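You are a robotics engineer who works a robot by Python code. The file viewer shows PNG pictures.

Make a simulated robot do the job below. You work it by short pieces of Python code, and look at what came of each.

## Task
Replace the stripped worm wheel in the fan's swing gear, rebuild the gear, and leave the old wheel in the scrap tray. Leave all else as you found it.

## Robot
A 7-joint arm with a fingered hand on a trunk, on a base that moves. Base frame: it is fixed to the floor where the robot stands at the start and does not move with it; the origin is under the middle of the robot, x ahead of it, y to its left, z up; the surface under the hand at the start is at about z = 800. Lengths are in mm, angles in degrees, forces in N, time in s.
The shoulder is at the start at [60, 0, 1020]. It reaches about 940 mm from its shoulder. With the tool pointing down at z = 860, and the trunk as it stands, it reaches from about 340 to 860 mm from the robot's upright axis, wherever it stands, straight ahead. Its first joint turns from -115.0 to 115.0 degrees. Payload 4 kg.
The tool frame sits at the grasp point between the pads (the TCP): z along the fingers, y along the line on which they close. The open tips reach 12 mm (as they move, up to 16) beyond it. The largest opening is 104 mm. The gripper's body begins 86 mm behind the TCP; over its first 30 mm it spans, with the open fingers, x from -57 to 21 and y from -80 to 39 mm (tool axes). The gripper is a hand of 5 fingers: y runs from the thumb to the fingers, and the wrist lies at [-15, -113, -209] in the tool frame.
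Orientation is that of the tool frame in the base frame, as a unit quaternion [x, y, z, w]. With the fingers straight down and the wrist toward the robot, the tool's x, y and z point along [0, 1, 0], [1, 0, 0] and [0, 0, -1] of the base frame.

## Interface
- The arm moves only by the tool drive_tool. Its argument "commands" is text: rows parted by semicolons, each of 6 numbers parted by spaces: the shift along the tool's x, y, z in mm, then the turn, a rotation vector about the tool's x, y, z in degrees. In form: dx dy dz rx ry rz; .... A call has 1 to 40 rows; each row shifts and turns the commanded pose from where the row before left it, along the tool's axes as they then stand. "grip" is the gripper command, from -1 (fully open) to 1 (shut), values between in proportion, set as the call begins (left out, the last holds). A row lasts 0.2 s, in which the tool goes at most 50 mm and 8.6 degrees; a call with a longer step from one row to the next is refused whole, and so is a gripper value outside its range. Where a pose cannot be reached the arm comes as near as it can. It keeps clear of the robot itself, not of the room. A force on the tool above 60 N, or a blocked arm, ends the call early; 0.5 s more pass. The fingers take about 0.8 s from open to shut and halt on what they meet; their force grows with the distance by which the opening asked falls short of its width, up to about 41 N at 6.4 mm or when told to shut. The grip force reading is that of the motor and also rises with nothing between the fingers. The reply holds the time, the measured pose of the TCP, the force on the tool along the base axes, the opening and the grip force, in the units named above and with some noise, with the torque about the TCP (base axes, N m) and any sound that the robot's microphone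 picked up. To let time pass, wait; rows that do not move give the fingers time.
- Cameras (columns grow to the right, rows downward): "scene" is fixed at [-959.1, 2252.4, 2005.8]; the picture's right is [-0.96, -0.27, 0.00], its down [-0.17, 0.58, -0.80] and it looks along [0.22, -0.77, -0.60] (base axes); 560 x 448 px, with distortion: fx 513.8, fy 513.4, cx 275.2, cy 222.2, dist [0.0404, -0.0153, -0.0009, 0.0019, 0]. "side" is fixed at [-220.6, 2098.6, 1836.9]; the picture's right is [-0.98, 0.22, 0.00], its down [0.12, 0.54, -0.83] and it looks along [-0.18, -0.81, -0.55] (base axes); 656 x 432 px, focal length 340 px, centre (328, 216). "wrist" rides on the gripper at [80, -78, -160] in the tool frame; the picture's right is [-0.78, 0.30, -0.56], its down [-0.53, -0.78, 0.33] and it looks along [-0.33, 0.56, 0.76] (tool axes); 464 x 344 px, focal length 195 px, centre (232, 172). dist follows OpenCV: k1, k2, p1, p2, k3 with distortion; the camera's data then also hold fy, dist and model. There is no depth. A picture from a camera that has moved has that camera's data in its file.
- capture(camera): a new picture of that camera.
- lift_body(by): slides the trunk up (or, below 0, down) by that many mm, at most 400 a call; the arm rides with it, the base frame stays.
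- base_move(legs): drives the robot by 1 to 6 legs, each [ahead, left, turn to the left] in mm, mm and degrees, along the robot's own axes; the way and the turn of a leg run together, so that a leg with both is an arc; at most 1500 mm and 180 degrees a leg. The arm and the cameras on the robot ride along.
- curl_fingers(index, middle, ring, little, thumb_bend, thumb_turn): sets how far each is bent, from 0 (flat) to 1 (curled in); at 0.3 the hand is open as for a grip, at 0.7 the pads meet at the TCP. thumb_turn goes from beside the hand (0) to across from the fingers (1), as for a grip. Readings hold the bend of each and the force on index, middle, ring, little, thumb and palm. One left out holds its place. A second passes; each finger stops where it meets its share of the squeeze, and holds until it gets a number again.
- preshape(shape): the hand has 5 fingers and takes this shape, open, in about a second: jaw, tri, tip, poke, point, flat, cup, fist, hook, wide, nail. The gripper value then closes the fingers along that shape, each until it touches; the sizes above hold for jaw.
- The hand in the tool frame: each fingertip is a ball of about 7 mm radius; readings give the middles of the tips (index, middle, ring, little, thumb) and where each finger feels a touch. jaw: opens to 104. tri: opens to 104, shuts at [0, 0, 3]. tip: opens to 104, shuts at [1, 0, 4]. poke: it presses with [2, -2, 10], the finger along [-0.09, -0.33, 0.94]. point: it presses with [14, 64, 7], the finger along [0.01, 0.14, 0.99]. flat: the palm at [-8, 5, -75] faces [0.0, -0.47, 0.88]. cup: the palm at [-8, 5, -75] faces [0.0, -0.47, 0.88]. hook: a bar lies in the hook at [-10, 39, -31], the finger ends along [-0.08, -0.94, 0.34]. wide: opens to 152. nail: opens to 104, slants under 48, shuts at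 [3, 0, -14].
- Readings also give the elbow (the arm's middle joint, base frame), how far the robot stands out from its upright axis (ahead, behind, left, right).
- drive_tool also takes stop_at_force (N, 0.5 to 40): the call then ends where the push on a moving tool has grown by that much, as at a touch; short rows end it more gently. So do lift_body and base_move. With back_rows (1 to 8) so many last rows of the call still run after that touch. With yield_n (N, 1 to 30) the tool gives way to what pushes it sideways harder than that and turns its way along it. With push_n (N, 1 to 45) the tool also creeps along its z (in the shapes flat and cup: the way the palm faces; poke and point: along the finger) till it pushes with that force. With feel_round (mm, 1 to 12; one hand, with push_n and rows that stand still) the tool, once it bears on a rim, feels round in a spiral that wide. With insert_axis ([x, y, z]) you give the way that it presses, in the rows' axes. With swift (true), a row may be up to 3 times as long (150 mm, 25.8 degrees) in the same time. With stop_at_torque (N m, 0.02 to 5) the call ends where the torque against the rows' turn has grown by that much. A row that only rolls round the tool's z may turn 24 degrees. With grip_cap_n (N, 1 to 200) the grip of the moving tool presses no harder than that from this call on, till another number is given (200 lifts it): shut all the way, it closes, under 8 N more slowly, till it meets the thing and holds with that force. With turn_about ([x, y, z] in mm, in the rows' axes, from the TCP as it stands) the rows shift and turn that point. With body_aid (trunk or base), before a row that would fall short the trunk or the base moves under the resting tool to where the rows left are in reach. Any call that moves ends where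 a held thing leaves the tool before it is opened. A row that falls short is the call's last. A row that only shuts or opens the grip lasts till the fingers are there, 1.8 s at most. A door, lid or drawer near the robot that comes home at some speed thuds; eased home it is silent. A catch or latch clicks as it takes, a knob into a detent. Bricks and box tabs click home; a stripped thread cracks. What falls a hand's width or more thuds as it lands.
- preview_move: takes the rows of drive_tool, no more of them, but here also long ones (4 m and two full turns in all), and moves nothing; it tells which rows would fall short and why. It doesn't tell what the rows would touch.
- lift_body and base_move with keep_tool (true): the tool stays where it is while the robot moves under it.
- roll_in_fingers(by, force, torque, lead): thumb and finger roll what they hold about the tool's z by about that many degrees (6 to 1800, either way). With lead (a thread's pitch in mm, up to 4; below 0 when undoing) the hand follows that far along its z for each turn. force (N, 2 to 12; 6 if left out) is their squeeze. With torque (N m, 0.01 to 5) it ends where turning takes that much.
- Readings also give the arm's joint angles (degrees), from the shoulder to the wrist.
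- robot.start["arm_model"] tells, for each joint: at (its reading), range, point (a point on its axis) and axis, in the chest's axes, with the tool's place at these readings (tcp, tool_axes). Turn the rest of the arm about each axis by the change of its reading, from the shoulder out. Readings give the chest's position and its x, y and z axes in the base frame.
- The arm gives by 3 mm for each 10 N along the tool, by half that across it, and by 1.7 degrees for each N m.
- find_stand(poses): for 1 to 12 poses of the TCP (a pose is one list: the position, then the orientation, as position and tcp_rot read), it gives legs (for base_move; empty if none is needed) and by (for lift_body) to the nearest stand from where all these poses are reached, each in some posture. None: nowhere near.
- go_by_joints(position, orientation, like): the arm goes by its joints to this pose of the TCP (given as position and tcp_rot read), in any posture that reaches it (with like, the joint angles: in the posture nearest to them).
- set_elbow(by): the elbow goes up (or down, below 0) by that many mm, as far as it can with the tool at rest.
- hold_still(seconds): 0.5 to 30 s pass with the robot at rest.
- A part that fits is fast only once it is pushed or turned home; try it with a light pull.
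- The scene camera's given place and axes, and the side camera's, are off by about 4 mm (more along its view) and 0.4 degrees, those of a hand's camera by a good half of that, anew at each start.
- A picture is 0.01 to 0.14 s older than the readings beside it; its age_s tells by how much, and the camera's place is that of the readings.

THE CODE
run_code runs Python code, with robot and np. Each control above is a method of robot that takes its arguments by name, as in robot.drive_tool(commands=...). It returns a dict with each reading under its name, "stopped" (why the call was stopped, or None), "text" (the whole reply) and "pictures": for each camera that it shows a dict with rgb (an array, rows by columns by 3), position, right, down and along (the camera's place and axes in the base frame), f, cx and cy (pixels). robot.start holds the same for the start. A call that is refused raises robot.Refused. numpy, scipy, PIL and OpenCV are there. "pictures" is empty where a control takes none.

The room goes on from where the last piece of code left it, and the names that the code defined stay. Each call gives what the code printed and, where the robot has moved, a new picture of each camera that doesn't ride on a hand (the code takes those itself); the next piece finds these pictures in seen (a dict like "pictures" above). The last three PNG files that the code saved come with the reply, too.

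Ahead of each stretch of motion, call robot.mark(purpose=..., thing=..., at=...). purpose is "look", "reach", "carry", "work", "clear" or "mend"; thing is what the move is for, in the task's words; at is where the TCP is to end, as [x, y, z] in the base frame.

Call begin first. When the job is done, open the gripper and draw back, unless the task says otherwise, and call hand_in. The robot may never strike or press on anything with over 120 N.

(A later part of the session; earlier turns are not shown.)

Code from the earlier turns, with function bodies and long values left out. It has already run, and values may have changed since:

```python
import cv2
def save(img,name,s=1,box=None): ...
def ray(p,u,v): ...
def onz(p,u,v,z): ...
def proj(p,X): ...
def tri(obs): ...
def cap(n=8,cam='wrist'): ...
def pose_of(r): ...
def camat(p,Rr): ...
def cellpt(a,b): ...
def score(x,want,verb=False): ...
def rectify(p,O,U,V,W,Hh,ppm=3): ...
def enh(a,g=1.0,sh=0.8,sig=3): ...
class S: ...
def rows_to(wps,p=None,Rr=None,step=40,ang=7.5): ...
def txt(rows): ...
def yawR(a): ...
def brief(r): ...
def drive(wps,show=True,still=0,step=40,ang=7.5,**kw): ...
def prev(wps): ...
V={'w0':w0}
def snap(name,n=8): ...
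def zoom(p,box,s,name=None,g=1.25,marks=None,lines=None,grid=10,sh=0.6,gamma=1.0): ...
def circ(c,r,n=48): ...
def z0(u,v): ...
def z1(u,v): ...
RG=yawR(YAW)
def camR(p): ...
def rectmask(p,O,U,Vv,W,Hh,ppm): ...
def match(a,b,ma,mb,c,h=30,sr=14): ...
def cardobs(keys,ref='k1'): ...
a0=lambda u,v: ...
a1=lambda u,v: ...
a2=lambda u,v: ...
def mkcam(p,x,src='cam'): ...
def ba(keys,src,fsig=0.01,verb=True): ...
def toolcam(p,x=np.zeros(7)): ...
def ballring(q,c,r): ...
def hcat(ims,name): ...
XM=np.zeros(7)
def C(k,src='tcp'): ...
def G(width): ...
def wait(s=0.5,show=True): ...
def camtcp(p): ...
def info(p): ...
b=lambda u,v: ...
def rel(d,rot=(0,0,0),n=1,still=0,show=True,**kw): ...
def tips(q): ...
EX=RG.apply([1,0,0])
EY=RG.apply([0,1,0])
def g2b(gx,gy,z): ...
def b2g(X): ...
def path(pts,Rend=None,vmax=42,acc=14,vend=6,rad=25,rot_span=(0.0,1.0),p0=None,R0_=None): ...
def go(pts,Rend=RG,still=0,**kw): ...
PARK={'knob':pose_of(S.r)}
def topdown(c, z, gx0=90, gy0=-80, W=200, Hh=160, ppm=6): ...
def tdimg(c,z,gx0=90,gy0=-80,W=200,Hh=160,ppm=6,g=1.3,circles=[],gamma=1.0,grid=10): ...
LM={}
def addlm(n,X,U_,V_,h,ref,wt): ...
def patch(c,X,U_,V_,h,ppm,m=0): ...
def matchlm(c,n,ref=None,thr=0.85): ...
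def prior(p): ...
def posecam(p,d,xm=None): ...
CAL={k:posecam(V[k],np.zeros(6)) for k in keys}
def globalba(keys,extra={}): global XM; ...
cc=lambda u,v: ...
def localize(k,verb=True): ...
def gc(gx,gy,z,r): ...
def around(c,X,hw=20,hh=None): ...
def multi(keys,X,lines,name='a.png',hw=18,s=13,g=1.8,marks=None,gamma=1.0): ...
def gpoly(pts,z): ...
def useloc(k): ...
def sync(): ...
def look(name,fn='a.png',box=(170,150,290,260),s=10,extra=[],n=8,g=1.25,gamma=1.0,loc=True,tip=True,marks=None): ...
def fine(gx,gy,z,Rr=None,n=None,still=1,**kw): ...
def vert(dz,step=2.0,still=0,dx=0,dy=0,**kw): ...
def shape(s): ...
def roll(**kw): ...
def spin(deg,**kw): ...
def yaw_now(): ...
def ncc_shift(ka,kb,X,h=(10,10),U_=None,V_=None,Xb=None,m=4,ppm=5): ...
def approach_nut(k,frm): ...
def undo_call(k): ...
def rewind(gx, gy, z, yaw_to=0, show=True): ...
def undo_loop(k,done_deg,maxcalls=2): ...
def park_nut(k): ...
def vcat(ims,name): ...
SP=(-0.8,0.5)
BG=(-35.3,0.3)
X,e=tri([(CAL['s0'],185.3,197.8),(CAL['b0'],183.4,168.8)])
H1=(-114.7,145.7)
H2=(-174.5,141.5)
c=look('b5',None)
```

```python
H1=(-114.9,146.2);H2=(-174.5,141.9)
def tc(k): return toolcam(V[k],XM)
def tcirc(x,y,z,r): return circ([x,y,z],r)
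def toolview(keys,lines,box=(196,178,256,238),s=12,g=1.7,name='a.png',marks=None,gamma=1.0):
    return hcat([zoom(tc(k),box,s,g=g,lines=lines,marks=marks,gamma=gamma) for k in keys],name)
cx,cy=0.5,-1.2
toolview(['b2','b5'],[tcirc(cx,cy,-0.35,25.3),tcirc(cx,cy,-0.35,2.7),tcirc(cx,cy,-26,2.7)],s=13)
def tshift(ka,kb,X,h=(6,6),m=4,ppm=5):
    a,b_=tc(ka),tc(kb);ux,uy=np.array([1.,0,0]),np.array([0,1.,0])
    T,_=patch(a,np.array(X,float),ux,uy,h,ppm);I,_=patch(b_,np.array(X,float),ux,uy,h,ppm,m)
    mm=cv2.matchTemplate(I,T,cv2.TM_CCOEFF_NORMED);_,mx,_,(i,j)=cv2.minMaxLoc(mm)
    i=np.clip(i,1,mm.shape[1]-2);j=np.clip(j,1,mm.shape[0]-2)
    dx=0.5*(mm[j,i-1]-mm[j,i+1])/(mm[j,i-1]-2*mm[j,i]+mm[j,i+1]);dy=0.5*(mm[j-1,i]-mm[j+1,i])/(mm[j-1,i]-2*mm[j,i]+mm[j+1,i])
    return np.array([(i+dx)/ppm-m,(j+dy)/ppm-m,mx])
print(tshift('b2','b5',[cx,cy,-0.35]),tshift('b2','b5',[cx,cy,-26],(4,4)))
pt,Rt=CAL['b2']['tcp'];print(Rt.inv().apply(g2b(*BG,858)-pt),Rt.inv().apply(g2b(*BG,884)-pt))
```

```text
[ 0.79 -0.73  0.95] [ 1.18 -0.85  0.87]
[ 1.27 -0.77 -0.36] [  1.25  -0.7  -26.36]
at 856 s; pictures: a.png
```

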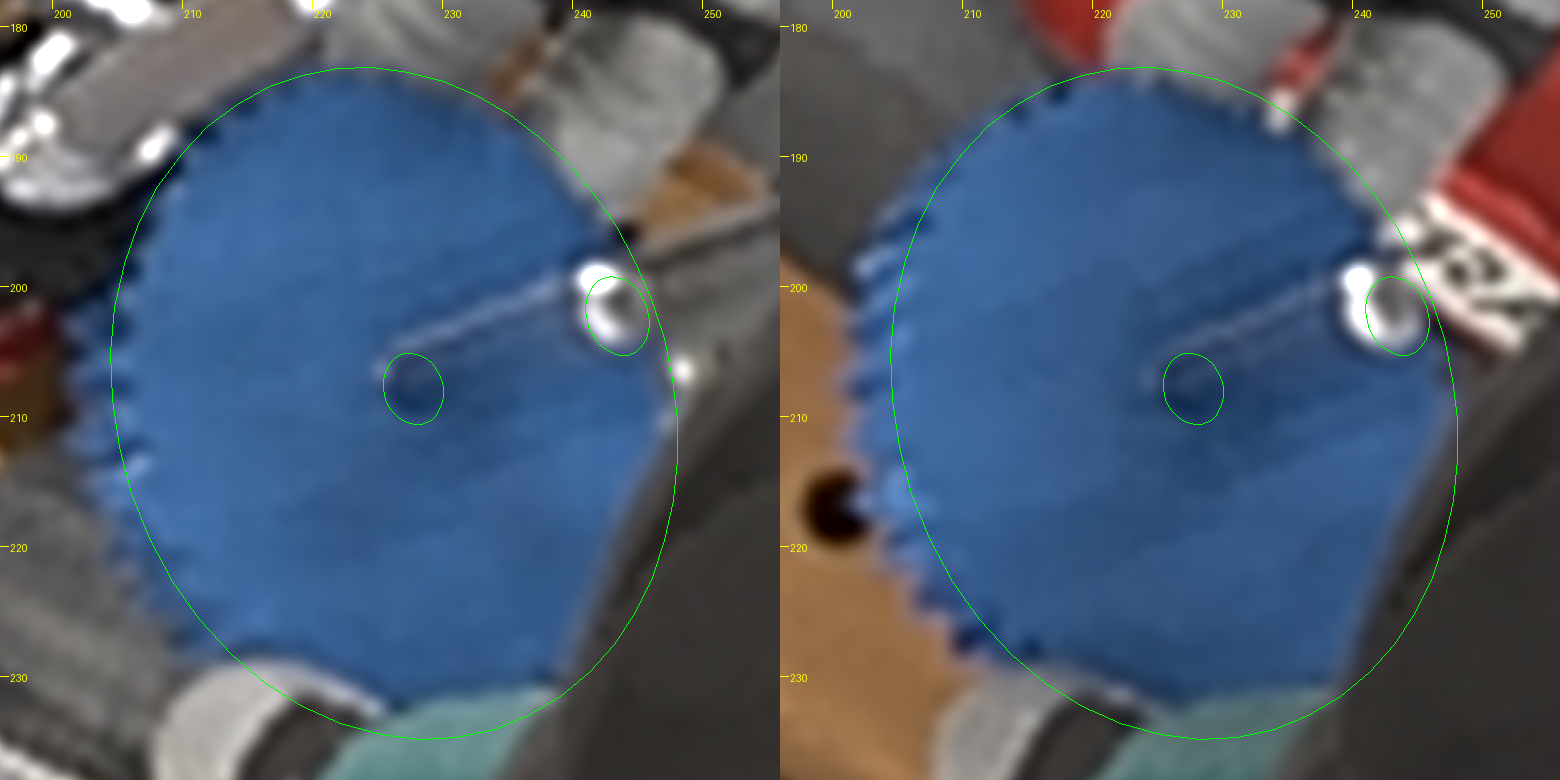

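```python
for k in('b3','b4','b5'): print(k,tshift('b2',k,[1,-0.8,-0.35]))
# extra landmarks near the holder, from this picture
for n,(gx,gy,z,hx,hy) in dict(h1=(*H1,827,7,7),s3=(-94,53,821,10,10),hk=(-88,162,827,7,7)).items():
    addlm(n,g2b(gx,gy,z),EX,EY,(hx,hy),'b5',0.2)
fine(H2[0]-1.0,H2[1]+0.9,864,RG,n=4)
c=look('b6',None)
fine(H2[0]-1.0,H2[1]+0.9,857,RG,n=3,stop_at_force=2,still=1)
c=look('b7',None)
```

```text
b3 [ 0.3  -0.05  0.97]
b4 [ 0.84 -0.22  0.93]
b5 [ 0.78 -0.75  0.95]
t 857.5 p [ 692.8 -296.2  863.9] rot [  0.16   0.16 -10.96] F [-0.6, 0.2, -0.1] T [0.0, 0.01, -0.01] w 42.4 gf 4.6 ff [2.2, 2.3, 0.0, 0.1, 4.4, 0.0] stop: None
    ['touch: [[7.6, 22.9, 3.8], [-8.1, 23.0, 3.4], -, -, [-0.6, -26.5, 3.5]]', "joints allow a turn about the tool's z of: [30.0, -50.0]"]
   loc b6 n 7 near 3 d [ 0.42  0.16  0.47  0.   -0.   -0.02] rms 0.1 TCP(g) [-176.12  142.09  864.37] tilt(g) [0.17 0.31 0.29]
t 858.7 p [ 693.7 -296.7  857.7] rot [ -0.24   0.08 -10.39] F [-0.2, -0.7, -0.2] T [0.01, 0.05, -0.01] w 42.4 gf 4.6 ff [2.4, 1.9, 0.0, 0.1, 4.2, 0.0] stop: None
    ['touch: [[7.3, 21.9, 4.0], [-7.9, 22.0, 4.0], -, -, [1.1, -25.7, 3.7]]', "joints allow a turn about the tool's z of: [30.0, -50.0]"]
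   loc b7 n 7 near 3 d [ 0.26  0.87 -0.3  -0.    0.01 -0.05] rms 0.11 TCP(g) [-175.78  142.78  857.4 ] tilt(g) [ 0.   -0.27 -0.3 ]
at 859 s; pictures: scene, side
```

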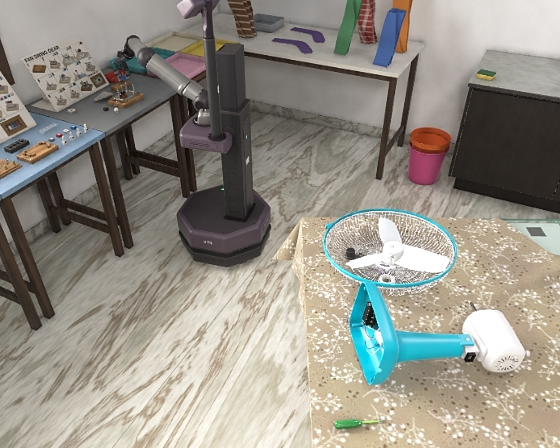

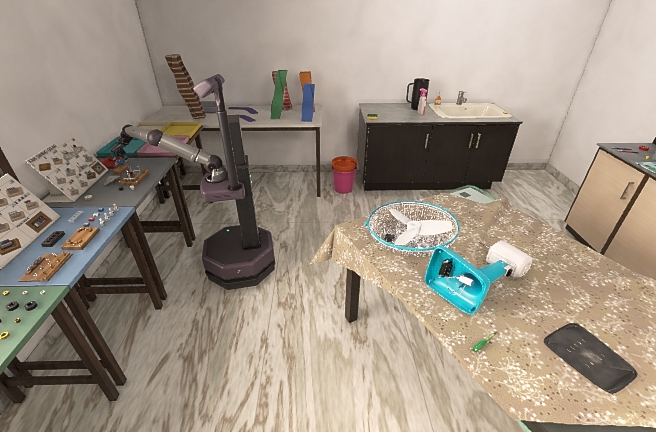

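```python
vert(-27,1.2,stop_at_force=2)
c=look('b8',box=(170,160,270,260),s=10,g=1.5)
print(tshift('b2','b8',[1,-0.8,-0.35]),tshift('b2','b8',[1,-0.8,-26],(4,4)))
```

```text
t 863.6 p [ 693.6 -296.2  835.1] rot [ -0.24   0.08 -10.39] F [0.4, -1.1, 1.4] T [0.01, 0.01, -0.01] w 42.2 gf 4.3 ff [2.6, 2.1, 0.0, 0.0, 4.4, 0.0] stop: stopped in row 22: the force on the tool changed by as much as was asked; the commanded pose now lies on the row's line, as far along as the tool got
    ['touch: [[7.8, 22.3, 3.8], [-8.6, 21.9, 4.5], -, -, [1.3, -25.5, 3.1]]', "joints allow a turn about the tool's z of: [30.0, -50.0]", "stopped in row 22: the force on the tool changed by as much as was asked; the commanded pose now lies on the row's line, as far along as the tool got"]
   loc b8 n 4 near 3 d [ 0.55  0.26 -0.38 -0.01  0.01  0.02] rms 0.13 TCP(g) [-175.85  142.99  834.72] tilt(g) [ 0.01 -0.22 -0.32]
[ 0.45 -0.2   0.89] [ 0.16 -0.36  0.95]
at 864 s; pictures: scene, side, a.png
```

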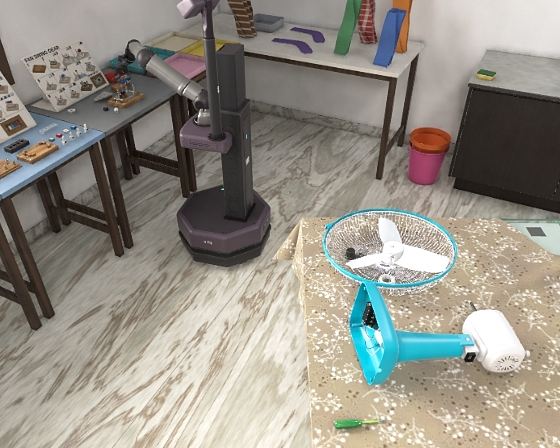

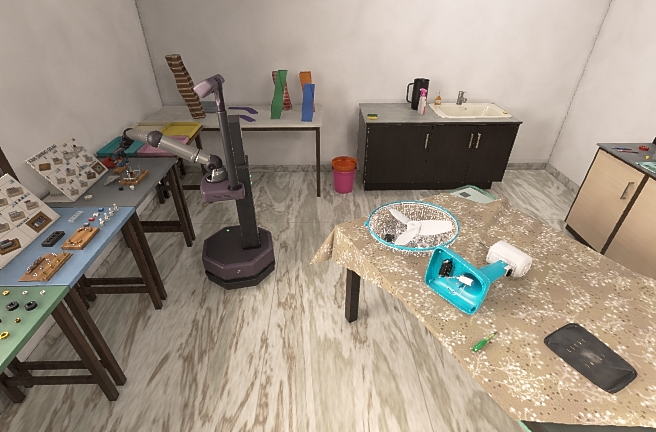

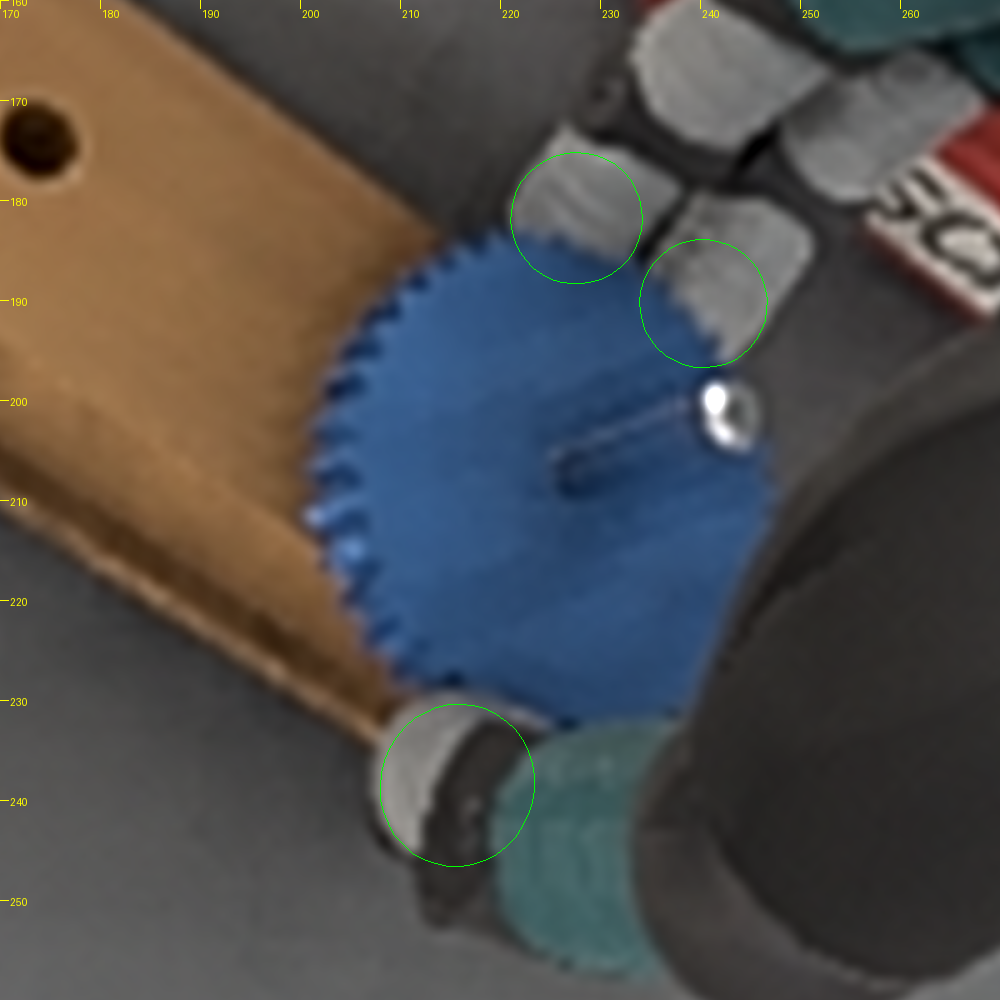

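```python
PARK['blue']=CAL['b8']['tcp']
robot.mark(purpose='clear',thing='blue gear',at=g2b(*H2,900).round(1).tolist())
rel([0,0,0],still=1,grip=G(66))
c=look('b9','b.png',box=(170,160,270,260),s=7,g=1.5)
robot.mark(purpose='reach',thing='spindle with pinion and spring',at=g2b(*SP,860.5).round(1).tolist())
go([g2b(H2[0]-1,H2[1]+1,930),g2b(*SP,935),g2b(*SP,915)],RG,rad=35,vend=8)
go([g2b(*SP,875)],RG,vmax=10,acc=6,vend=5,grip=G(42),still=1)
c=look('d0',box=(190,175,260,245),s=16,g=1.7,extra=[gc(*SP,860,10),gc(*SP,850,10.5),gc(*SP,844,13.7),gc(*SP,840,19)],marks=[g2b(*SP,897)])
```

```text
t 865.2 p [ 693.6 -296.4  835.1] rot [ -0.24   0.08 -10.39] F [-0.1, 0.0, 0.0] T [-0.01, -0.03, 0.0] w 66.5 gf 0.0 ff [0.0, 0.1, 0.1, 0.0, 0.1, 0.0] stop: None
    ['mean force: [-0.08, 0.05, 0.02]', "joints allow a turn about the tool's z of: [30.0, -50.0]"]
   tips [8.9, 40.1, 3.4] [-9.2, 39.8, 3.8] [-0.4, -41.2, 2.6]
   loc b9 n 4 near 3 d [ 0.41  0.14 -0.28 -0.01  0.01  0.01] rms 0.12 TCP(g) [-176.19  142.91  834.82] tilt(g) [ 0.04 -0.23 -0.3 ]
t 868.6 p [588.  -96.6 915.5] rot [  0.08   0.08 -10.96] F [-0.4, 0.3, 0.6] T [0.0, -0.01, -0.01] w 66.5 gf 0.0 ff [0.0, 0.1, 0.0, 0.1, 0.0, 0.0] stop: None
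    ["joints allow a turn about the tool's z of: [30.0, -120.0]"]
t 870.2 p [585.2 -97.7 874.3] rot [  0.08   0.08 -10.96] F [-0.1, 0.7, -0.4] T [0.0, 0.01, 0.02] w 41.9 gf 0.0 ff [0.1, 0.0, 0.0, 0.0, 0.1, 0.1] stop: None
    ["joints allow a turn about the tool's z of: [30.0, -130.0]"]
   loc d0 n 26 near 9 d [ 0.15 -0.92  0.22  0.03  0.01 -0.  ] rms 0.36 TCP(g) [ -2.16  -0.55 874.52] tilt(g) [0.11 0.07 0.22]
at 870 s; pictures: scene, side, b.png, a.png
```

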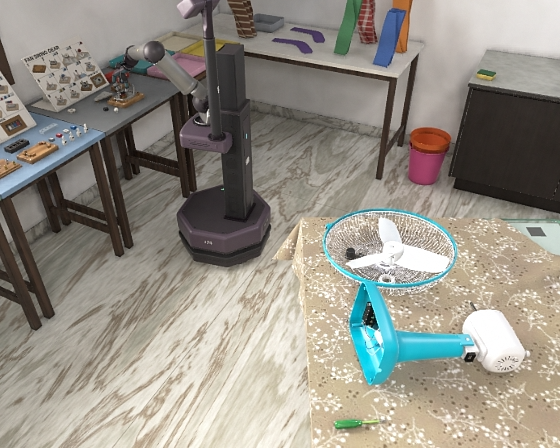

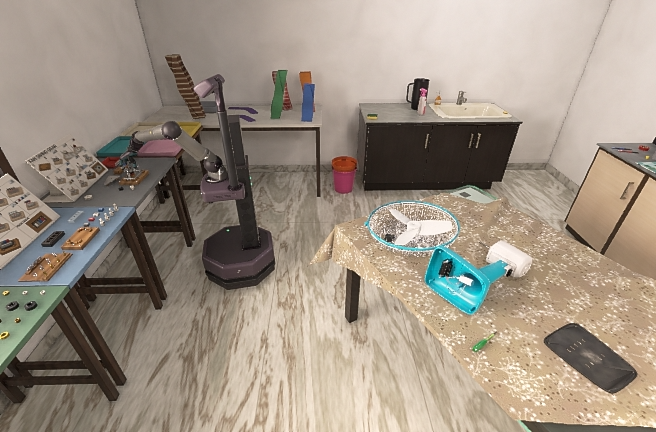

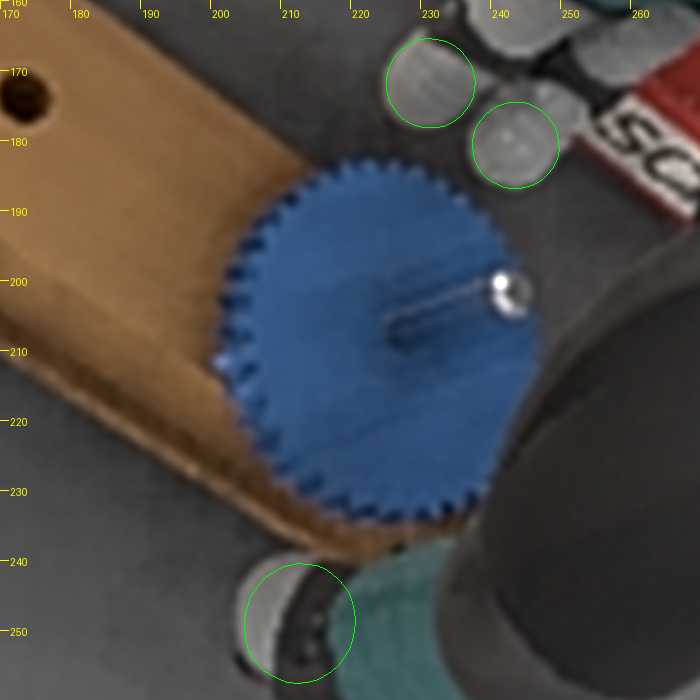

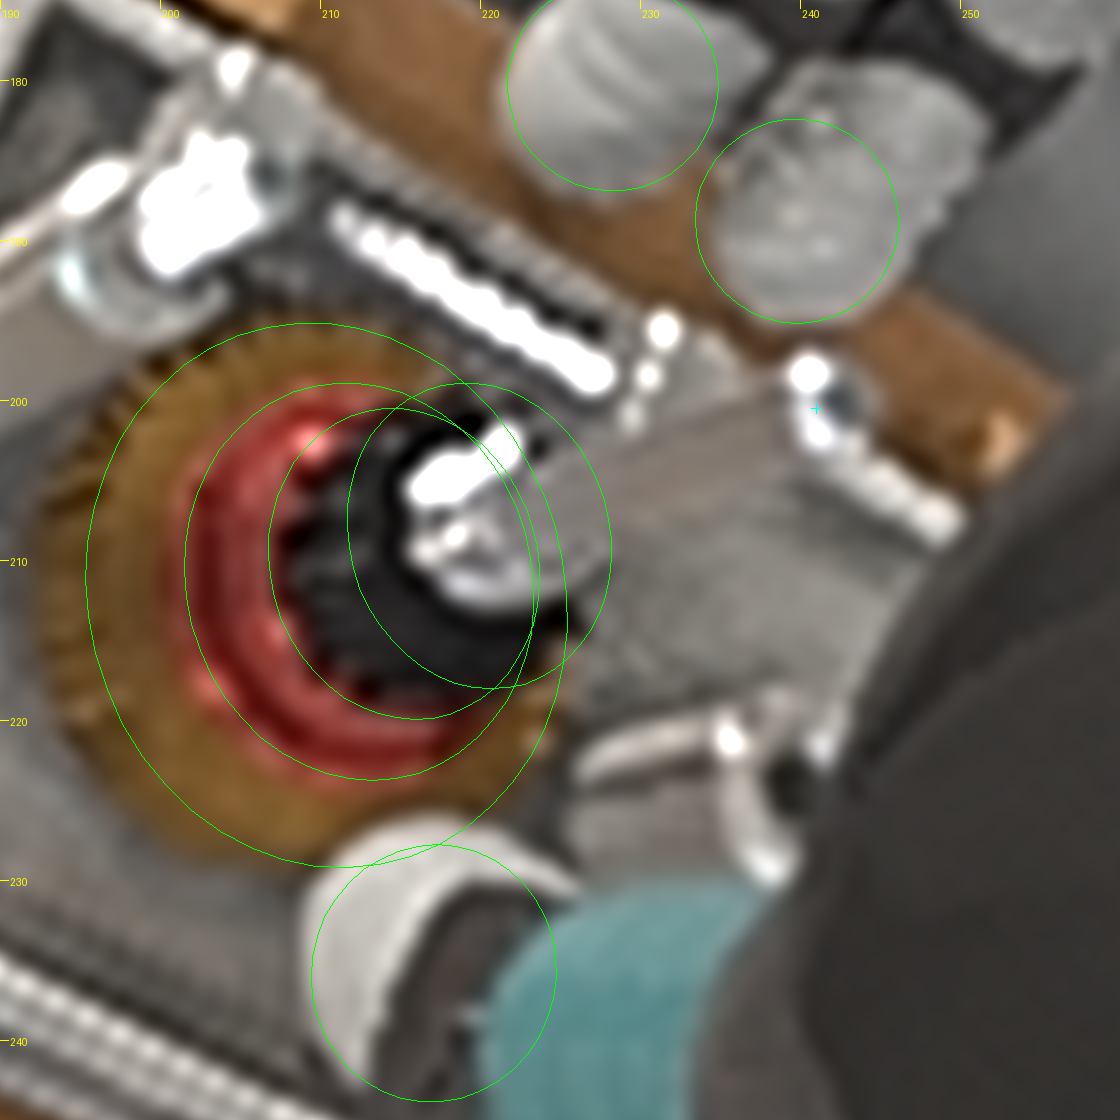

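```python
del LM['hk']
fine(SP[0]+0.2,SP[1]+1.5,859.8,RG,n=7,stop_at_force=2.5)
c=look('d1',None)
e=b2g(c['tcp'][0])-[SP[0]+0.2,SP[1]+1.5,859.8];print(e)
if not S.r['stopped']:
    rel([-e[0],-e[1],e[2]] if np.abs(e).max()>0.8 else [0,0,0],still=5,grip=1,grip_cap_n=4.5)
c=look('d2',box=(190,175,260,245),s=14,g=1.7,extra=[gc(*SP,859.5,9)],marks=[g2b(*SP,897)])
```

```text
t 872.4 p [589.2 -96.5 860. ] rot [ -0.24  -0.41 -10.46] F [-0.9, 0.4, 0.2] T [-0.03, -0.04, 0.0] w 41.9 gf 0.0 ff [0.0, 0.1, 0.0, 0.1, 0.0, 0.0] stop: None
    ["joints allow a turn about the tool's z of: [30.0, -140.0]"]
   loc d1 n 27 near 11 d [-0.72 -0.68 -0.5   0.01  0.01 -0.03] rms 0.42 TCP(g) [ -0.17   2.25 859.5 ] tilt(g) [-0.42 -0.1  -0.29]
[ 0.43  0.25 -0.3 ]
t 874.9 p [589.4 -96.6 860.3] rot [ -0.16  -0.32 -10.46] F [0.4, -0.6, 0.5] T [0.0, 0.0, 0.02] w 8.8 gf 5.0 ff [3.0, 2.8, 0.0, 0.0, 5.3, 0.0] stop: None
    ['mean force: [0.19, 0.09, 0.23]', 'touch: [[6.2, 4.2, 4.4], [-5.9, 6.6, 3.9], -, -, [0.3, -11.8, 2.7]]', "joints allow a turn about the tool's z of: [30.0, -140.0]"]
   tips [8.8, 8.1, 3.8] [-7.7, 11.2, 4.0] [0.6, -17.4, 2.9]
   loc d2 n 27 near 11 d [-1.01 -0.47 -0.63  0.03  0.02 -0.03] rms 0.35 TCP(g) [ -0.07   2.14 859.67] tilt(g) [-0.37 -0.02 -0.28]
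at 875 s; pictures: scene, side, a.png
```

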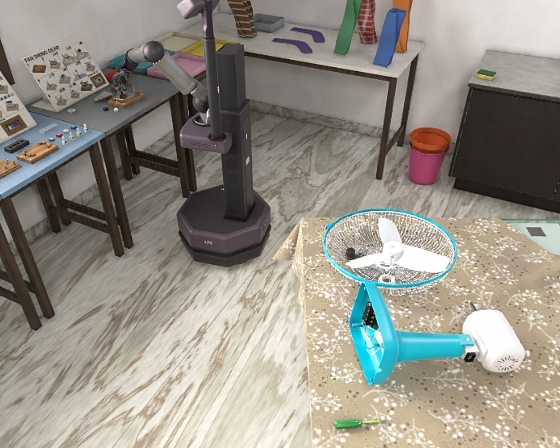

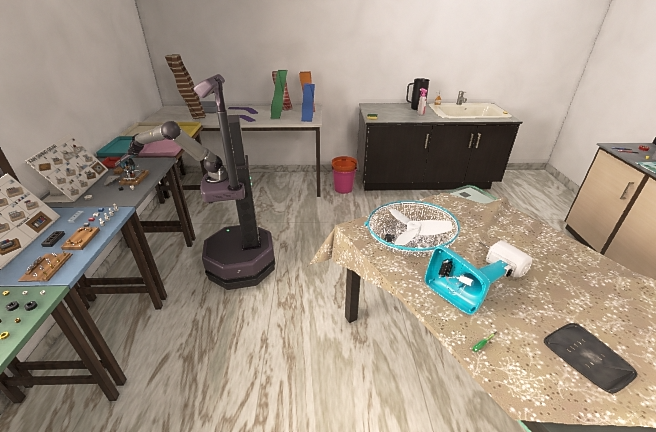

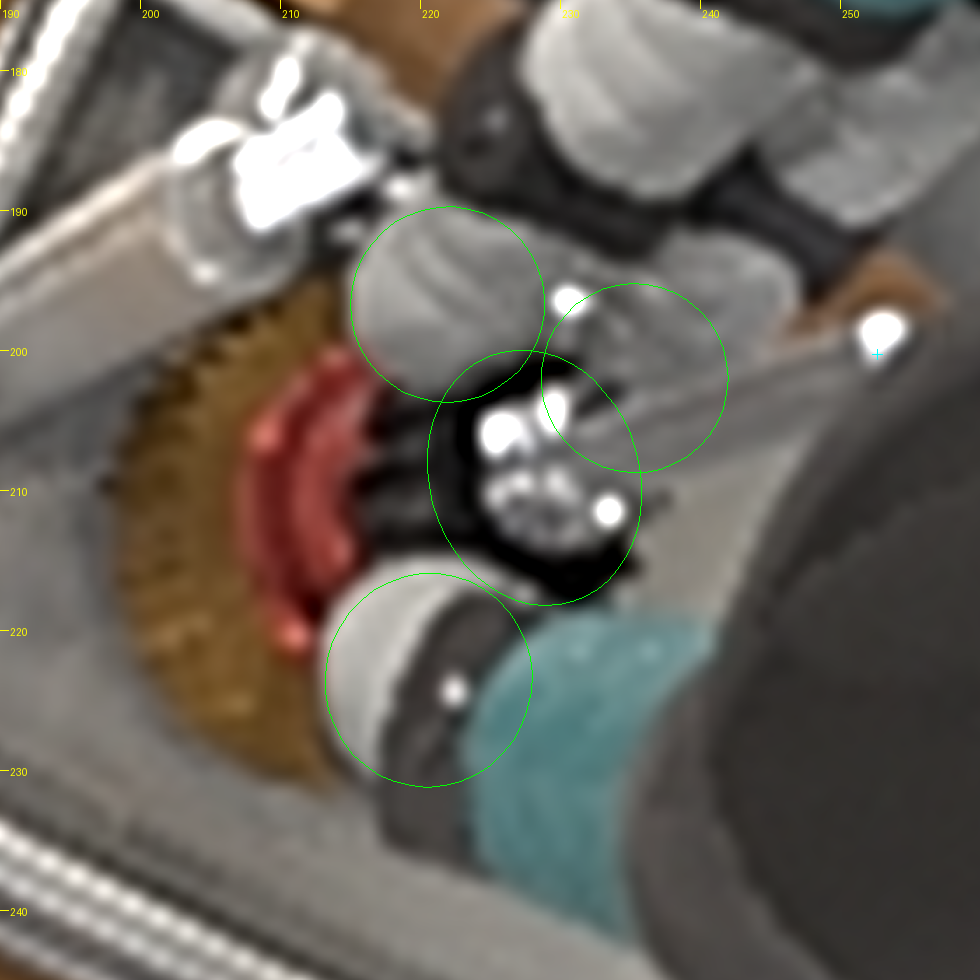

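```python
robot.mark(purpose='work',thing='spindle with pinion and spring',at=g2b(*SP,900).round(1).tolist())
vert(14,1.6,stop_at_force=3.5)
c=look('d3','b.png',box=(185,175,260,245),s=11,g=1.7,tip=False)
assert not S.r['stopped']
vert(28,3,stop_at_force=3.5)
c=look('d4',box=(180,175,260,245),s=14,g=1.7,tip=False,extra=[gc(*SP,849,10.5),gc(*SP,843,13.7),gc(*SP,838,19)])
```

```text
t 877.4 p [587.6 -97.  873.4] rot [ -0.16  -0.32 -10.46] F [-0.3, 0.4, -0.2] T [0.0, -0.01, 0.04] w 8.7 gf 4.6 ff [2.6, 2.7, 0.0, 0.0, 5.0, 0.0] stop: None
    ['touch: [[5.8, 3.0, 4.7], [-6.2, 6.0, 4.1], -, -, [0.2, -11.7, 2.9]]', "joints allow a turn about the tool's z of: [30.0, -130.0]"]
   loc d3 n 31 near 13 d [ 0.54 -0.4  -0.17  0.01 -0.03  0.03] rms 0.25 TCP(g) [ -0.44   1.96 873.23] tilt(g) [-0.34 -0.08 -0.28]
t 879.9 p [587.9 -97.  901.8] rot [ -0.32  -0.32 -10.46] F [-0.7, -0.4, -0.2] T [0.0, 0.02, -0.01] w 9.2 gf 4.7 ff [2.4, 2.7, 0.0, 0.0, 5.1, 0.0] stop: None
    ['touch: [[6.2, 4.7, 4.7], [-6.8, 5.6, 3.7], -, -, [-0.6, -11.0, 3.8]]', "joints allow a turn about the tool's z of: [30.0, -120.0]"]
   loc d4 n 35 near 12 d [ 0.25 -0.28 -0.81  0.01  0.03  0.04] rms 0.11 TCP(g) [ -0.32   1.94 900.99] tilt(g) [-0.3  -0.11 -0.26]
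at 880 s; pictures: scene, side, b.png, a.png
```

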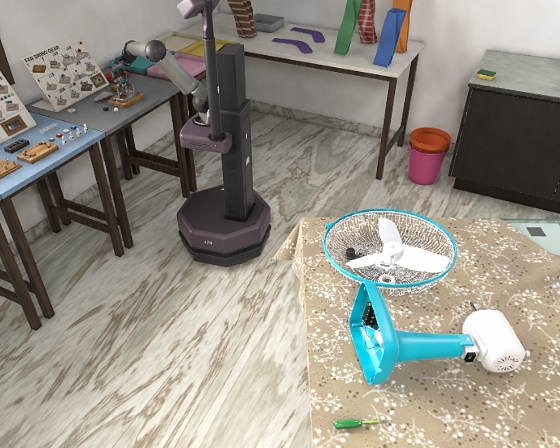

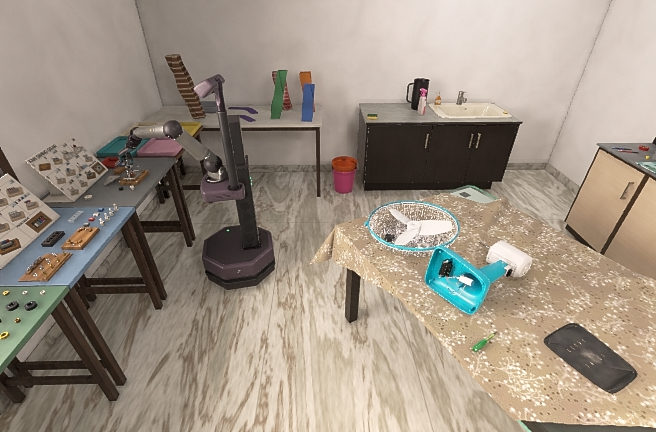

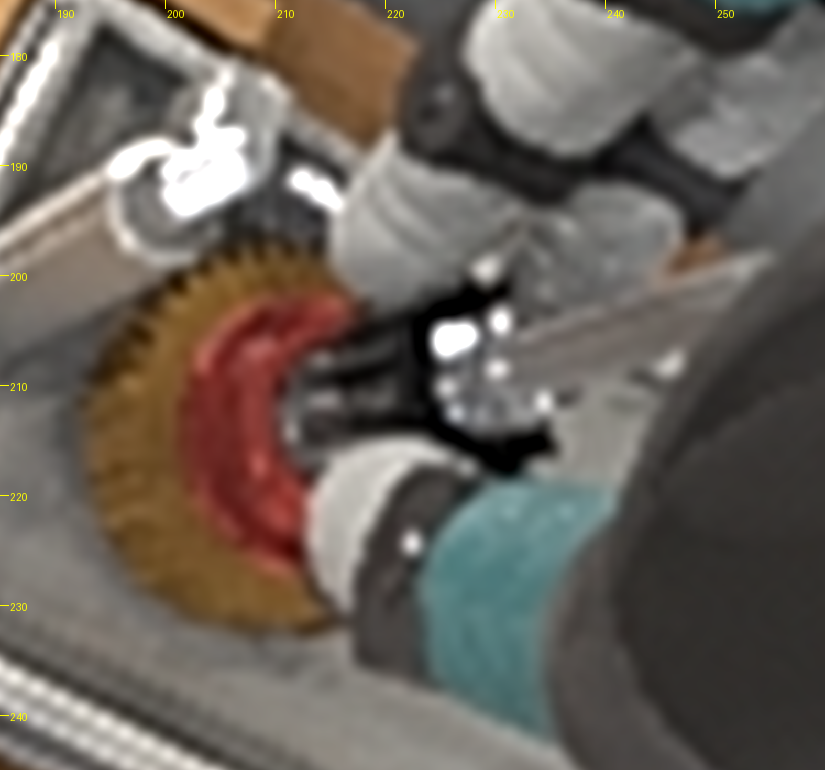

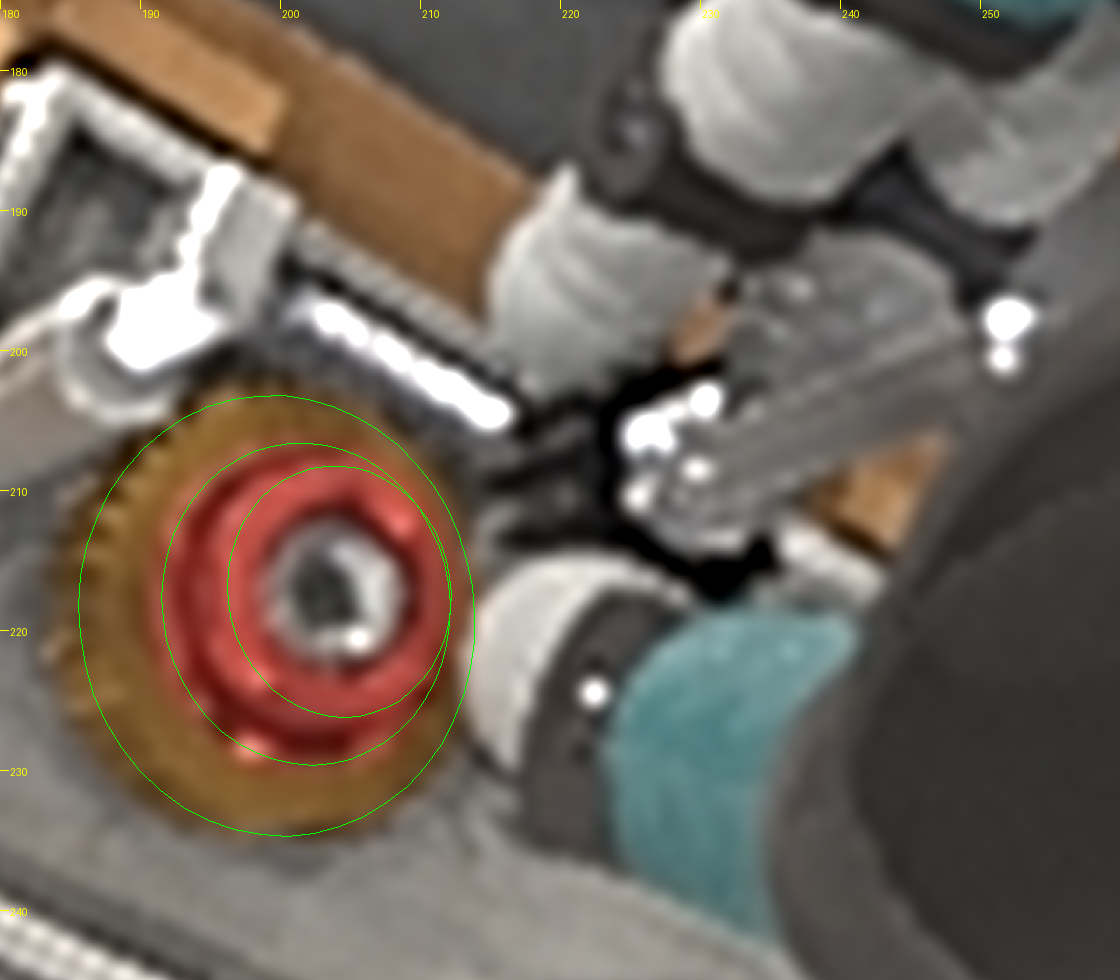

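```python
print(tshift('d2','d4',[-0.7,-1.6,0],(8,8)),tshift('d2','d4',[-0.7,-1.6,-37],(3,3)))
robot.mark(purpose='carry',thing='spindle with pinion and spring',at=g2b(H1[0]+0.7,H1[1]+1.6,840).round(1).tolist())
go([g2b(*SP,945),g2b(H1[0]+0.7,H1[1]+1.6,942),g2b(H1[0]+0.7,H1[1]+1.6,872)],RG,rad=30,vmax=34,acc=10,vend=5,still=1)
c=look('d5',box=(185,175,260,245),s=14,g=1.7,tip=False,extra=[gc(*H1,827,3.5)])
print(tshift('d2','d5',[-0.7,-1.6,0],(8,8)),tshift('d2','d5',[-0.7,-1.6,-37],(3,3)))
```

```text
[-0.36  0.39  0.91] [1.03 0.17 0.93]
t 882.8 p [ 710.7 -237.3  873. ] rot [ -0.16   0.   -10.87] F [-0.1, -0.3, 0.2] T [0.01, 0.01, -0.02] w 9.2 gf 4.6 ff [2.4, 2.7, 0.0, 0.0, 5.0, 0.1] stop: None
    ['touch: [[6.1, 4.1, 5.4], [-7.4, 6.0, 4.4], -, -, [-0.7, -10.8, 3.9]]', "joints allow a turn about the tool's z of: [30.0, -60.0]"]
   loc d5 n 12 near 2 d [ 0.47  0.29  0.22  0.01 -0.02 -0.  ] rms 0.1 TCP(g) [-114.78  148.76  873.22] tilt(g) [ 0.06 -0.06  0.19]
[-0.05 -0.06  0.86] [1.25 0.24 0.92]
at 883 s; pictures: scene, side, a.png
```

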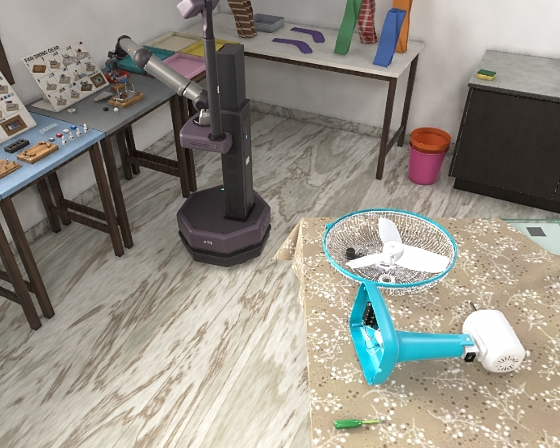

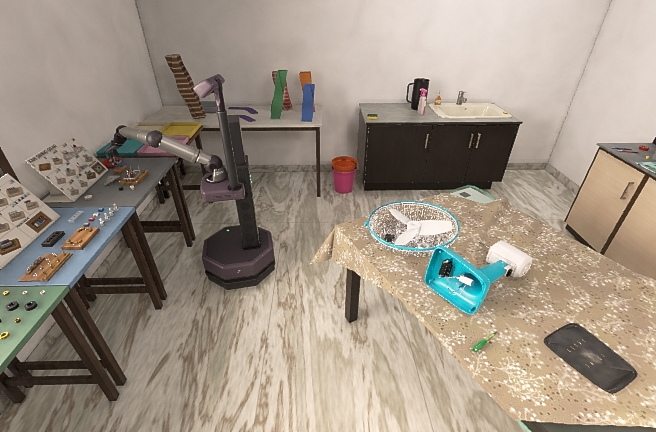

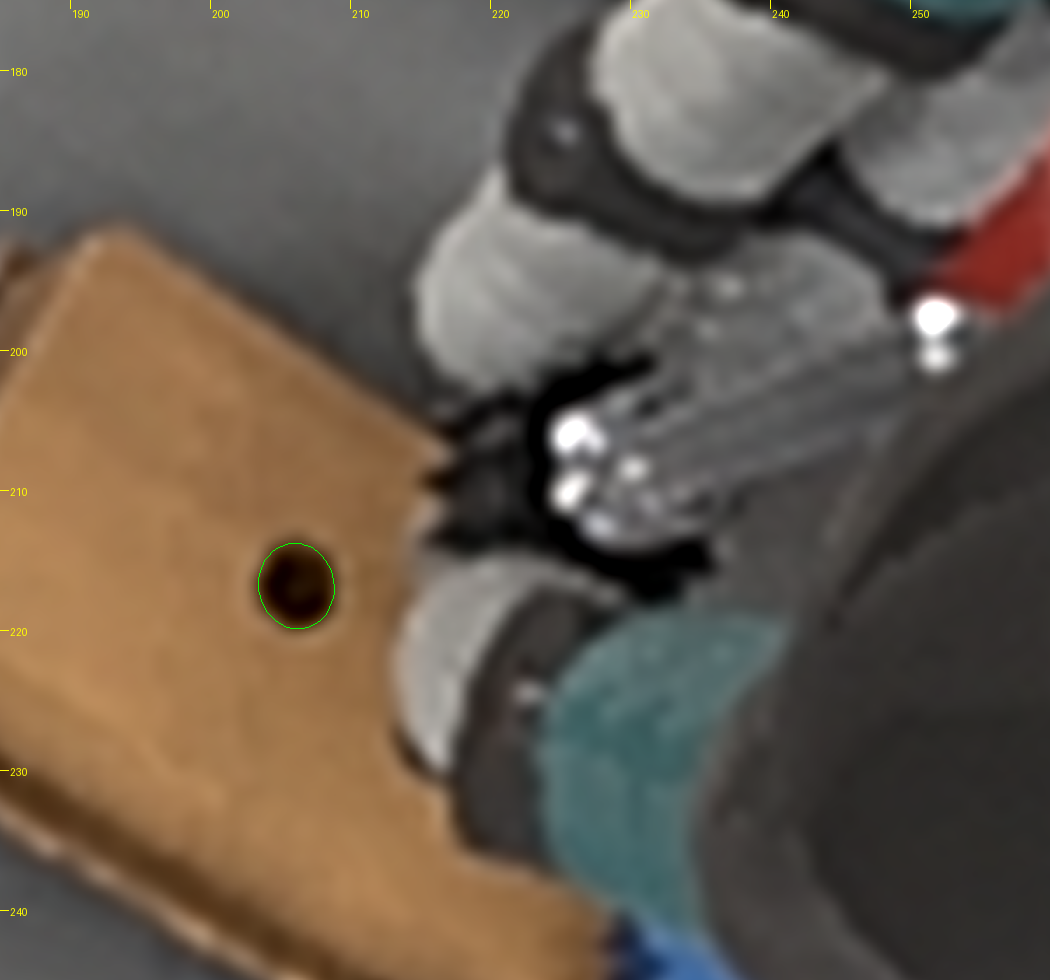

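```python
q=tc('d5')
print('top',onz(q,252.9,199.0,-37.3),'top d2',onz(tc('d2'),253.9,199.3,-37.3))
L=[tcirc(-1.6,-2.2,z,3) for z in(22,26)]+[tcirc(-0.8,-1.6,0.2,9),tcirc(-1.1,-1.9,12,9),tcirc(0.3,-0.7,-37.3,3)]
toolview(['d4','d5'],L,box=(205,190,260,225),s=14,g=2.0,gamma=0.8)
```

```text
top [ -0.62  -0.15 -37.3 ] top d2 [ -1.66   0.15 -37.3 ]
at 883 s; pictures: a.png
```

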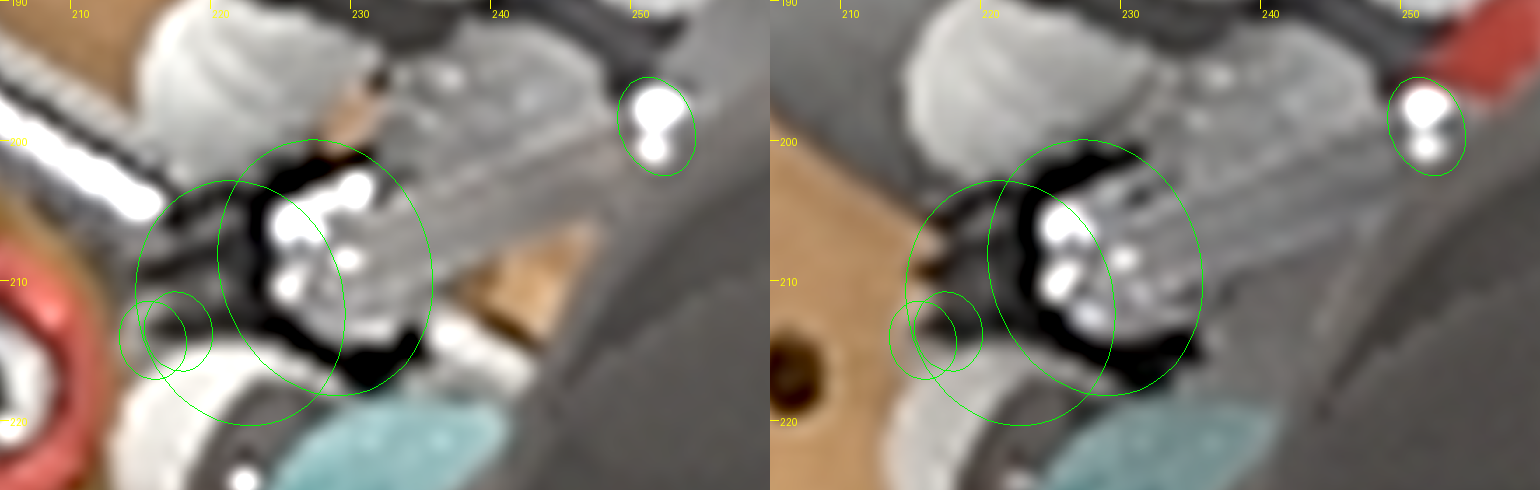

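```python
fine(H1[0]+1.3,H1[1]+2.1,857,None,n=4)
c=look('d6',None)
e=np.array([H1[0]+1.3,H1[1]+2.1])-b2g(c['tcp'][0])[:2];print(e)
if np.abs(e).max()>0.5:
    vert(-2,2,dx=e[0],dy=e[1],still=1);c=look('d6b',None)
vert(-20,1.2,stop_at_force=2)
c=look('d7',box=(185,175,260,245),s=12,g=1.7,tip=False,extra=[gc(*H1,827,3.5)])
```

```text
t 884.0 p [ 709.5 -235.5  857. ] rot [ -0.16   0.   -11.03] F [-0.4, -0.4, 0.1] T [0.04, -0.03, 0.01] w 9.2 gf 4.5 ff [3.1, 2.1, 0.0, 0.2, 5.1, 0.1] stop: None
    ['touch: [[5.6, 4.7, 5.2], [-7.6, 6.0, 4.0], -, -, [-0.3, -10.6, 3.1]]', "joints allow a turn about the tool's z of: [30.0, -60.0]"]
   loc d6 n 9 near 1 d [-0.   -0.47 -0.27 -0.02  0.01  0.04] rms 0.09 TCP(g) [-114.07  146.93  856.73] tilt(g) [-0.04 -0.03  0.2 ]
[0.47 1.37]
t 884.6 p [ 710.5 -235.2  853.9] rot [ -0.16   0.   -10.87] F [-0.8, -0.1, 0.1] T [0.02, 0.01, -0.03] w 9.3 gf 4.2 ff [3.2, 2.0, 0.0, 0.0, 5.0, 0.0] stop: None
    ['touch: [[6.3, 4.4, 4.0], [-6.5, 6.3, 4.3], -, -, [0.1, -10.8, 3.2]]', "joints allow a turn about the tool's z of: [30.0, -60.0]"]
   loc d6b n 9 near 1 d [ 0.4  -0.27  0.81 -0.   -0.01  0.01] rms 0.08 TCP(g) [-113.32  148.21  854.71] tilt(g) [-0.01 -0.07  0.17]
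t 888.3 p [ 710.7 -233.8  839.3] rot [ -0.16   0.   -10.87] F [-0.7, 0.3, 0.7] T [-0.02, -0.02, 0.0] w 9.3 gf 4.8 ff [3.6, 2.5, 0.1, 0.1, 5.3, 0.0] stop: stopped in row 16: the force on the tool changed by as much as was asked; the commanded pose now lies on the row's line, as far along as the tool got
    ['touch: [[5.7, 5.5, 5.5], [-6.9, 7.2, 3.9], -, -, [-0.7, -11.1, 2.7]]', "joints allow a turn about the tool's z of: [30.0, -60.0]", "stopped in row 16: the force on the tool changed by as much as was asked; the commanded pose now lies on the row's line, as far along as the tool got"]
   loc d7 n 8 near 1 d [ 0.93 -1.56 -0.22 -0.02  0.01  0.07] rms 0.13 TCP(g) [-113.07  148.92  839.08] tilt(g) [0.15 0.04 0.26]
at 888 s; pictures: scene, side, a.png
```

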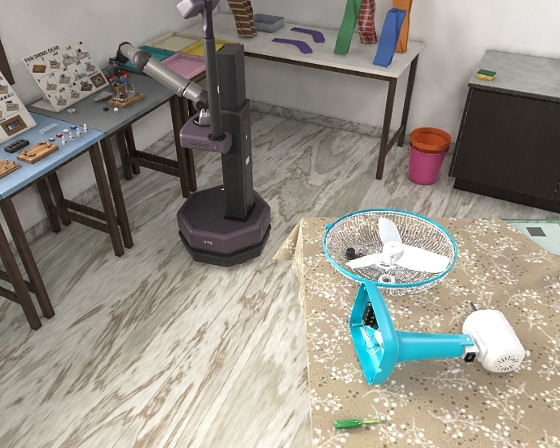

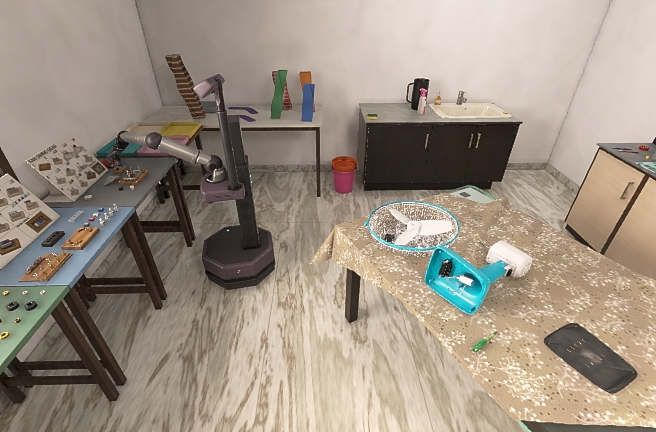

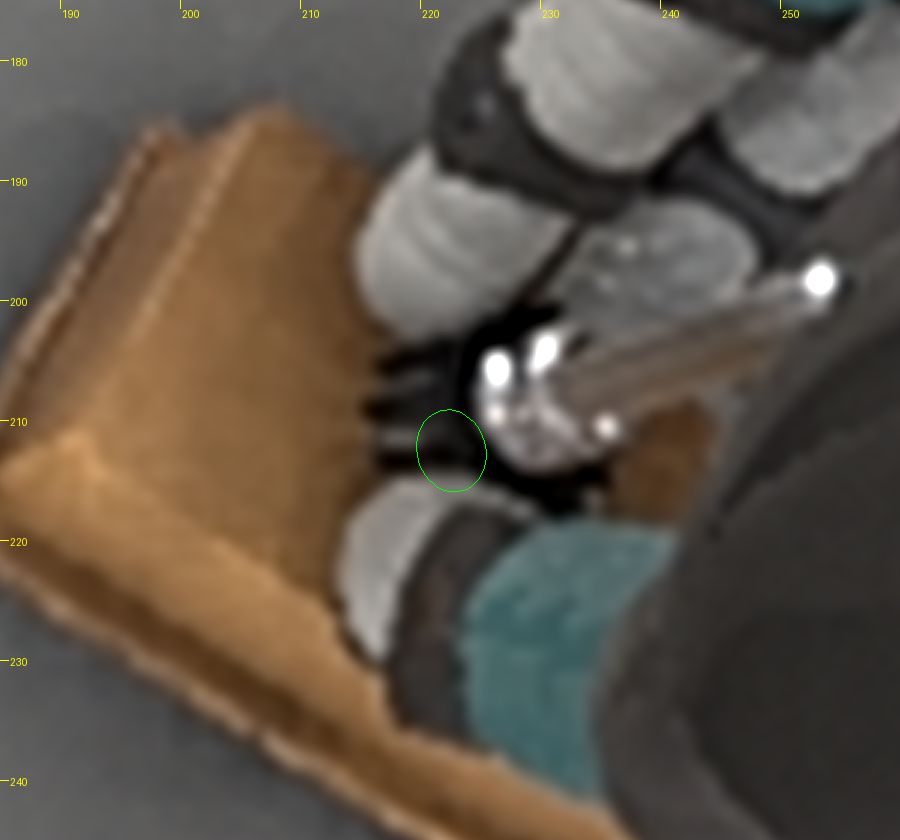

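```python
PARK['spindle']=CAL['d7']['tcp']
robot.mark(purpose='clear',thing='spindle with pinion and spring',at=g2b(*H1,900).round(1).tolist())
rel([0,0,-0.5],still=1,grip=G(42))
c=look('d8','b.png',box=(185,175,260,245),s=10,g=1.7,tip=False,extra=[gc(*H1,827,9),gc(*H1,839,9)],marks=[g2b(*H1,876.3)])
robot.mark(purpose='reach',thing='red clutch',at=g2b(*SP,851).round(1).tolist())
go([g2b(H1[0]+1,H1[1]+2,925),g2b(SP[0],SP[1]+1,925),g2b(SP[0],SP[1]+1,868)],RG,rad=30,vend=5,still=1)
c=look('e0',box=(190,185,240,235),s=22,g=1.7,tip=False,n=16,extra=[gc(*SP,848,10.5),gc(*SP,843,13.7),gc(*SP,838,13.7),gc(*SP,838,19),gc(*SP,848,6.5)])
```

```text
t 889.9 p [ 710.7 -233.9  839.4] rot [ -0.16   0.   -10.87] F [-1.3, 0.2, -0.2] T [0.0, -0.01, -0.03] w 41.1 gf 0.0 ff [0.0, 0.0, 0.0, 0.1, 0.0, 0.0] stop: None
    ["joints allow a turn about the tool's z of: [30.0, -60.0]"]
   tips [9.6, 28.1, 4.1] [-9.1, 28.7, 3.7] [-0.1, -29.0, 3.0]
   loc d8 n 8 near 1 d [ 0.88 -1.65 -0.15 -0.03  0.01  0.1 ] rms 0.14 TCP(g) [-113.27  148.9   839.25] tilt(g) [0.14 0.01 0.23]
t 892.4 p [587.1 -97.4 866.9] rot [ -0.24  -0.08 -10.55] F [-0.1, -0.5, -0.6] T [0.02, 0.0, 0.03] w 40.1 gf 0.1 ff [0.1, 0.0, 0.0, 0.1, 0.0, 0.1] stop: None
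    ["joints allow a turn about the tool's z of: [30.0, -130.0]"]
   loc e0 n 27 near 10 d [ 0.08  0.15  0.17 -0.01 -0.03  0.01] rms 0.32 TCP(g) [ -0.48   0.98 867.07] tilt(g) [-0.09 -0.08 -0.27]
at 892 s; pictures: scene, side, b.png, a.png
```

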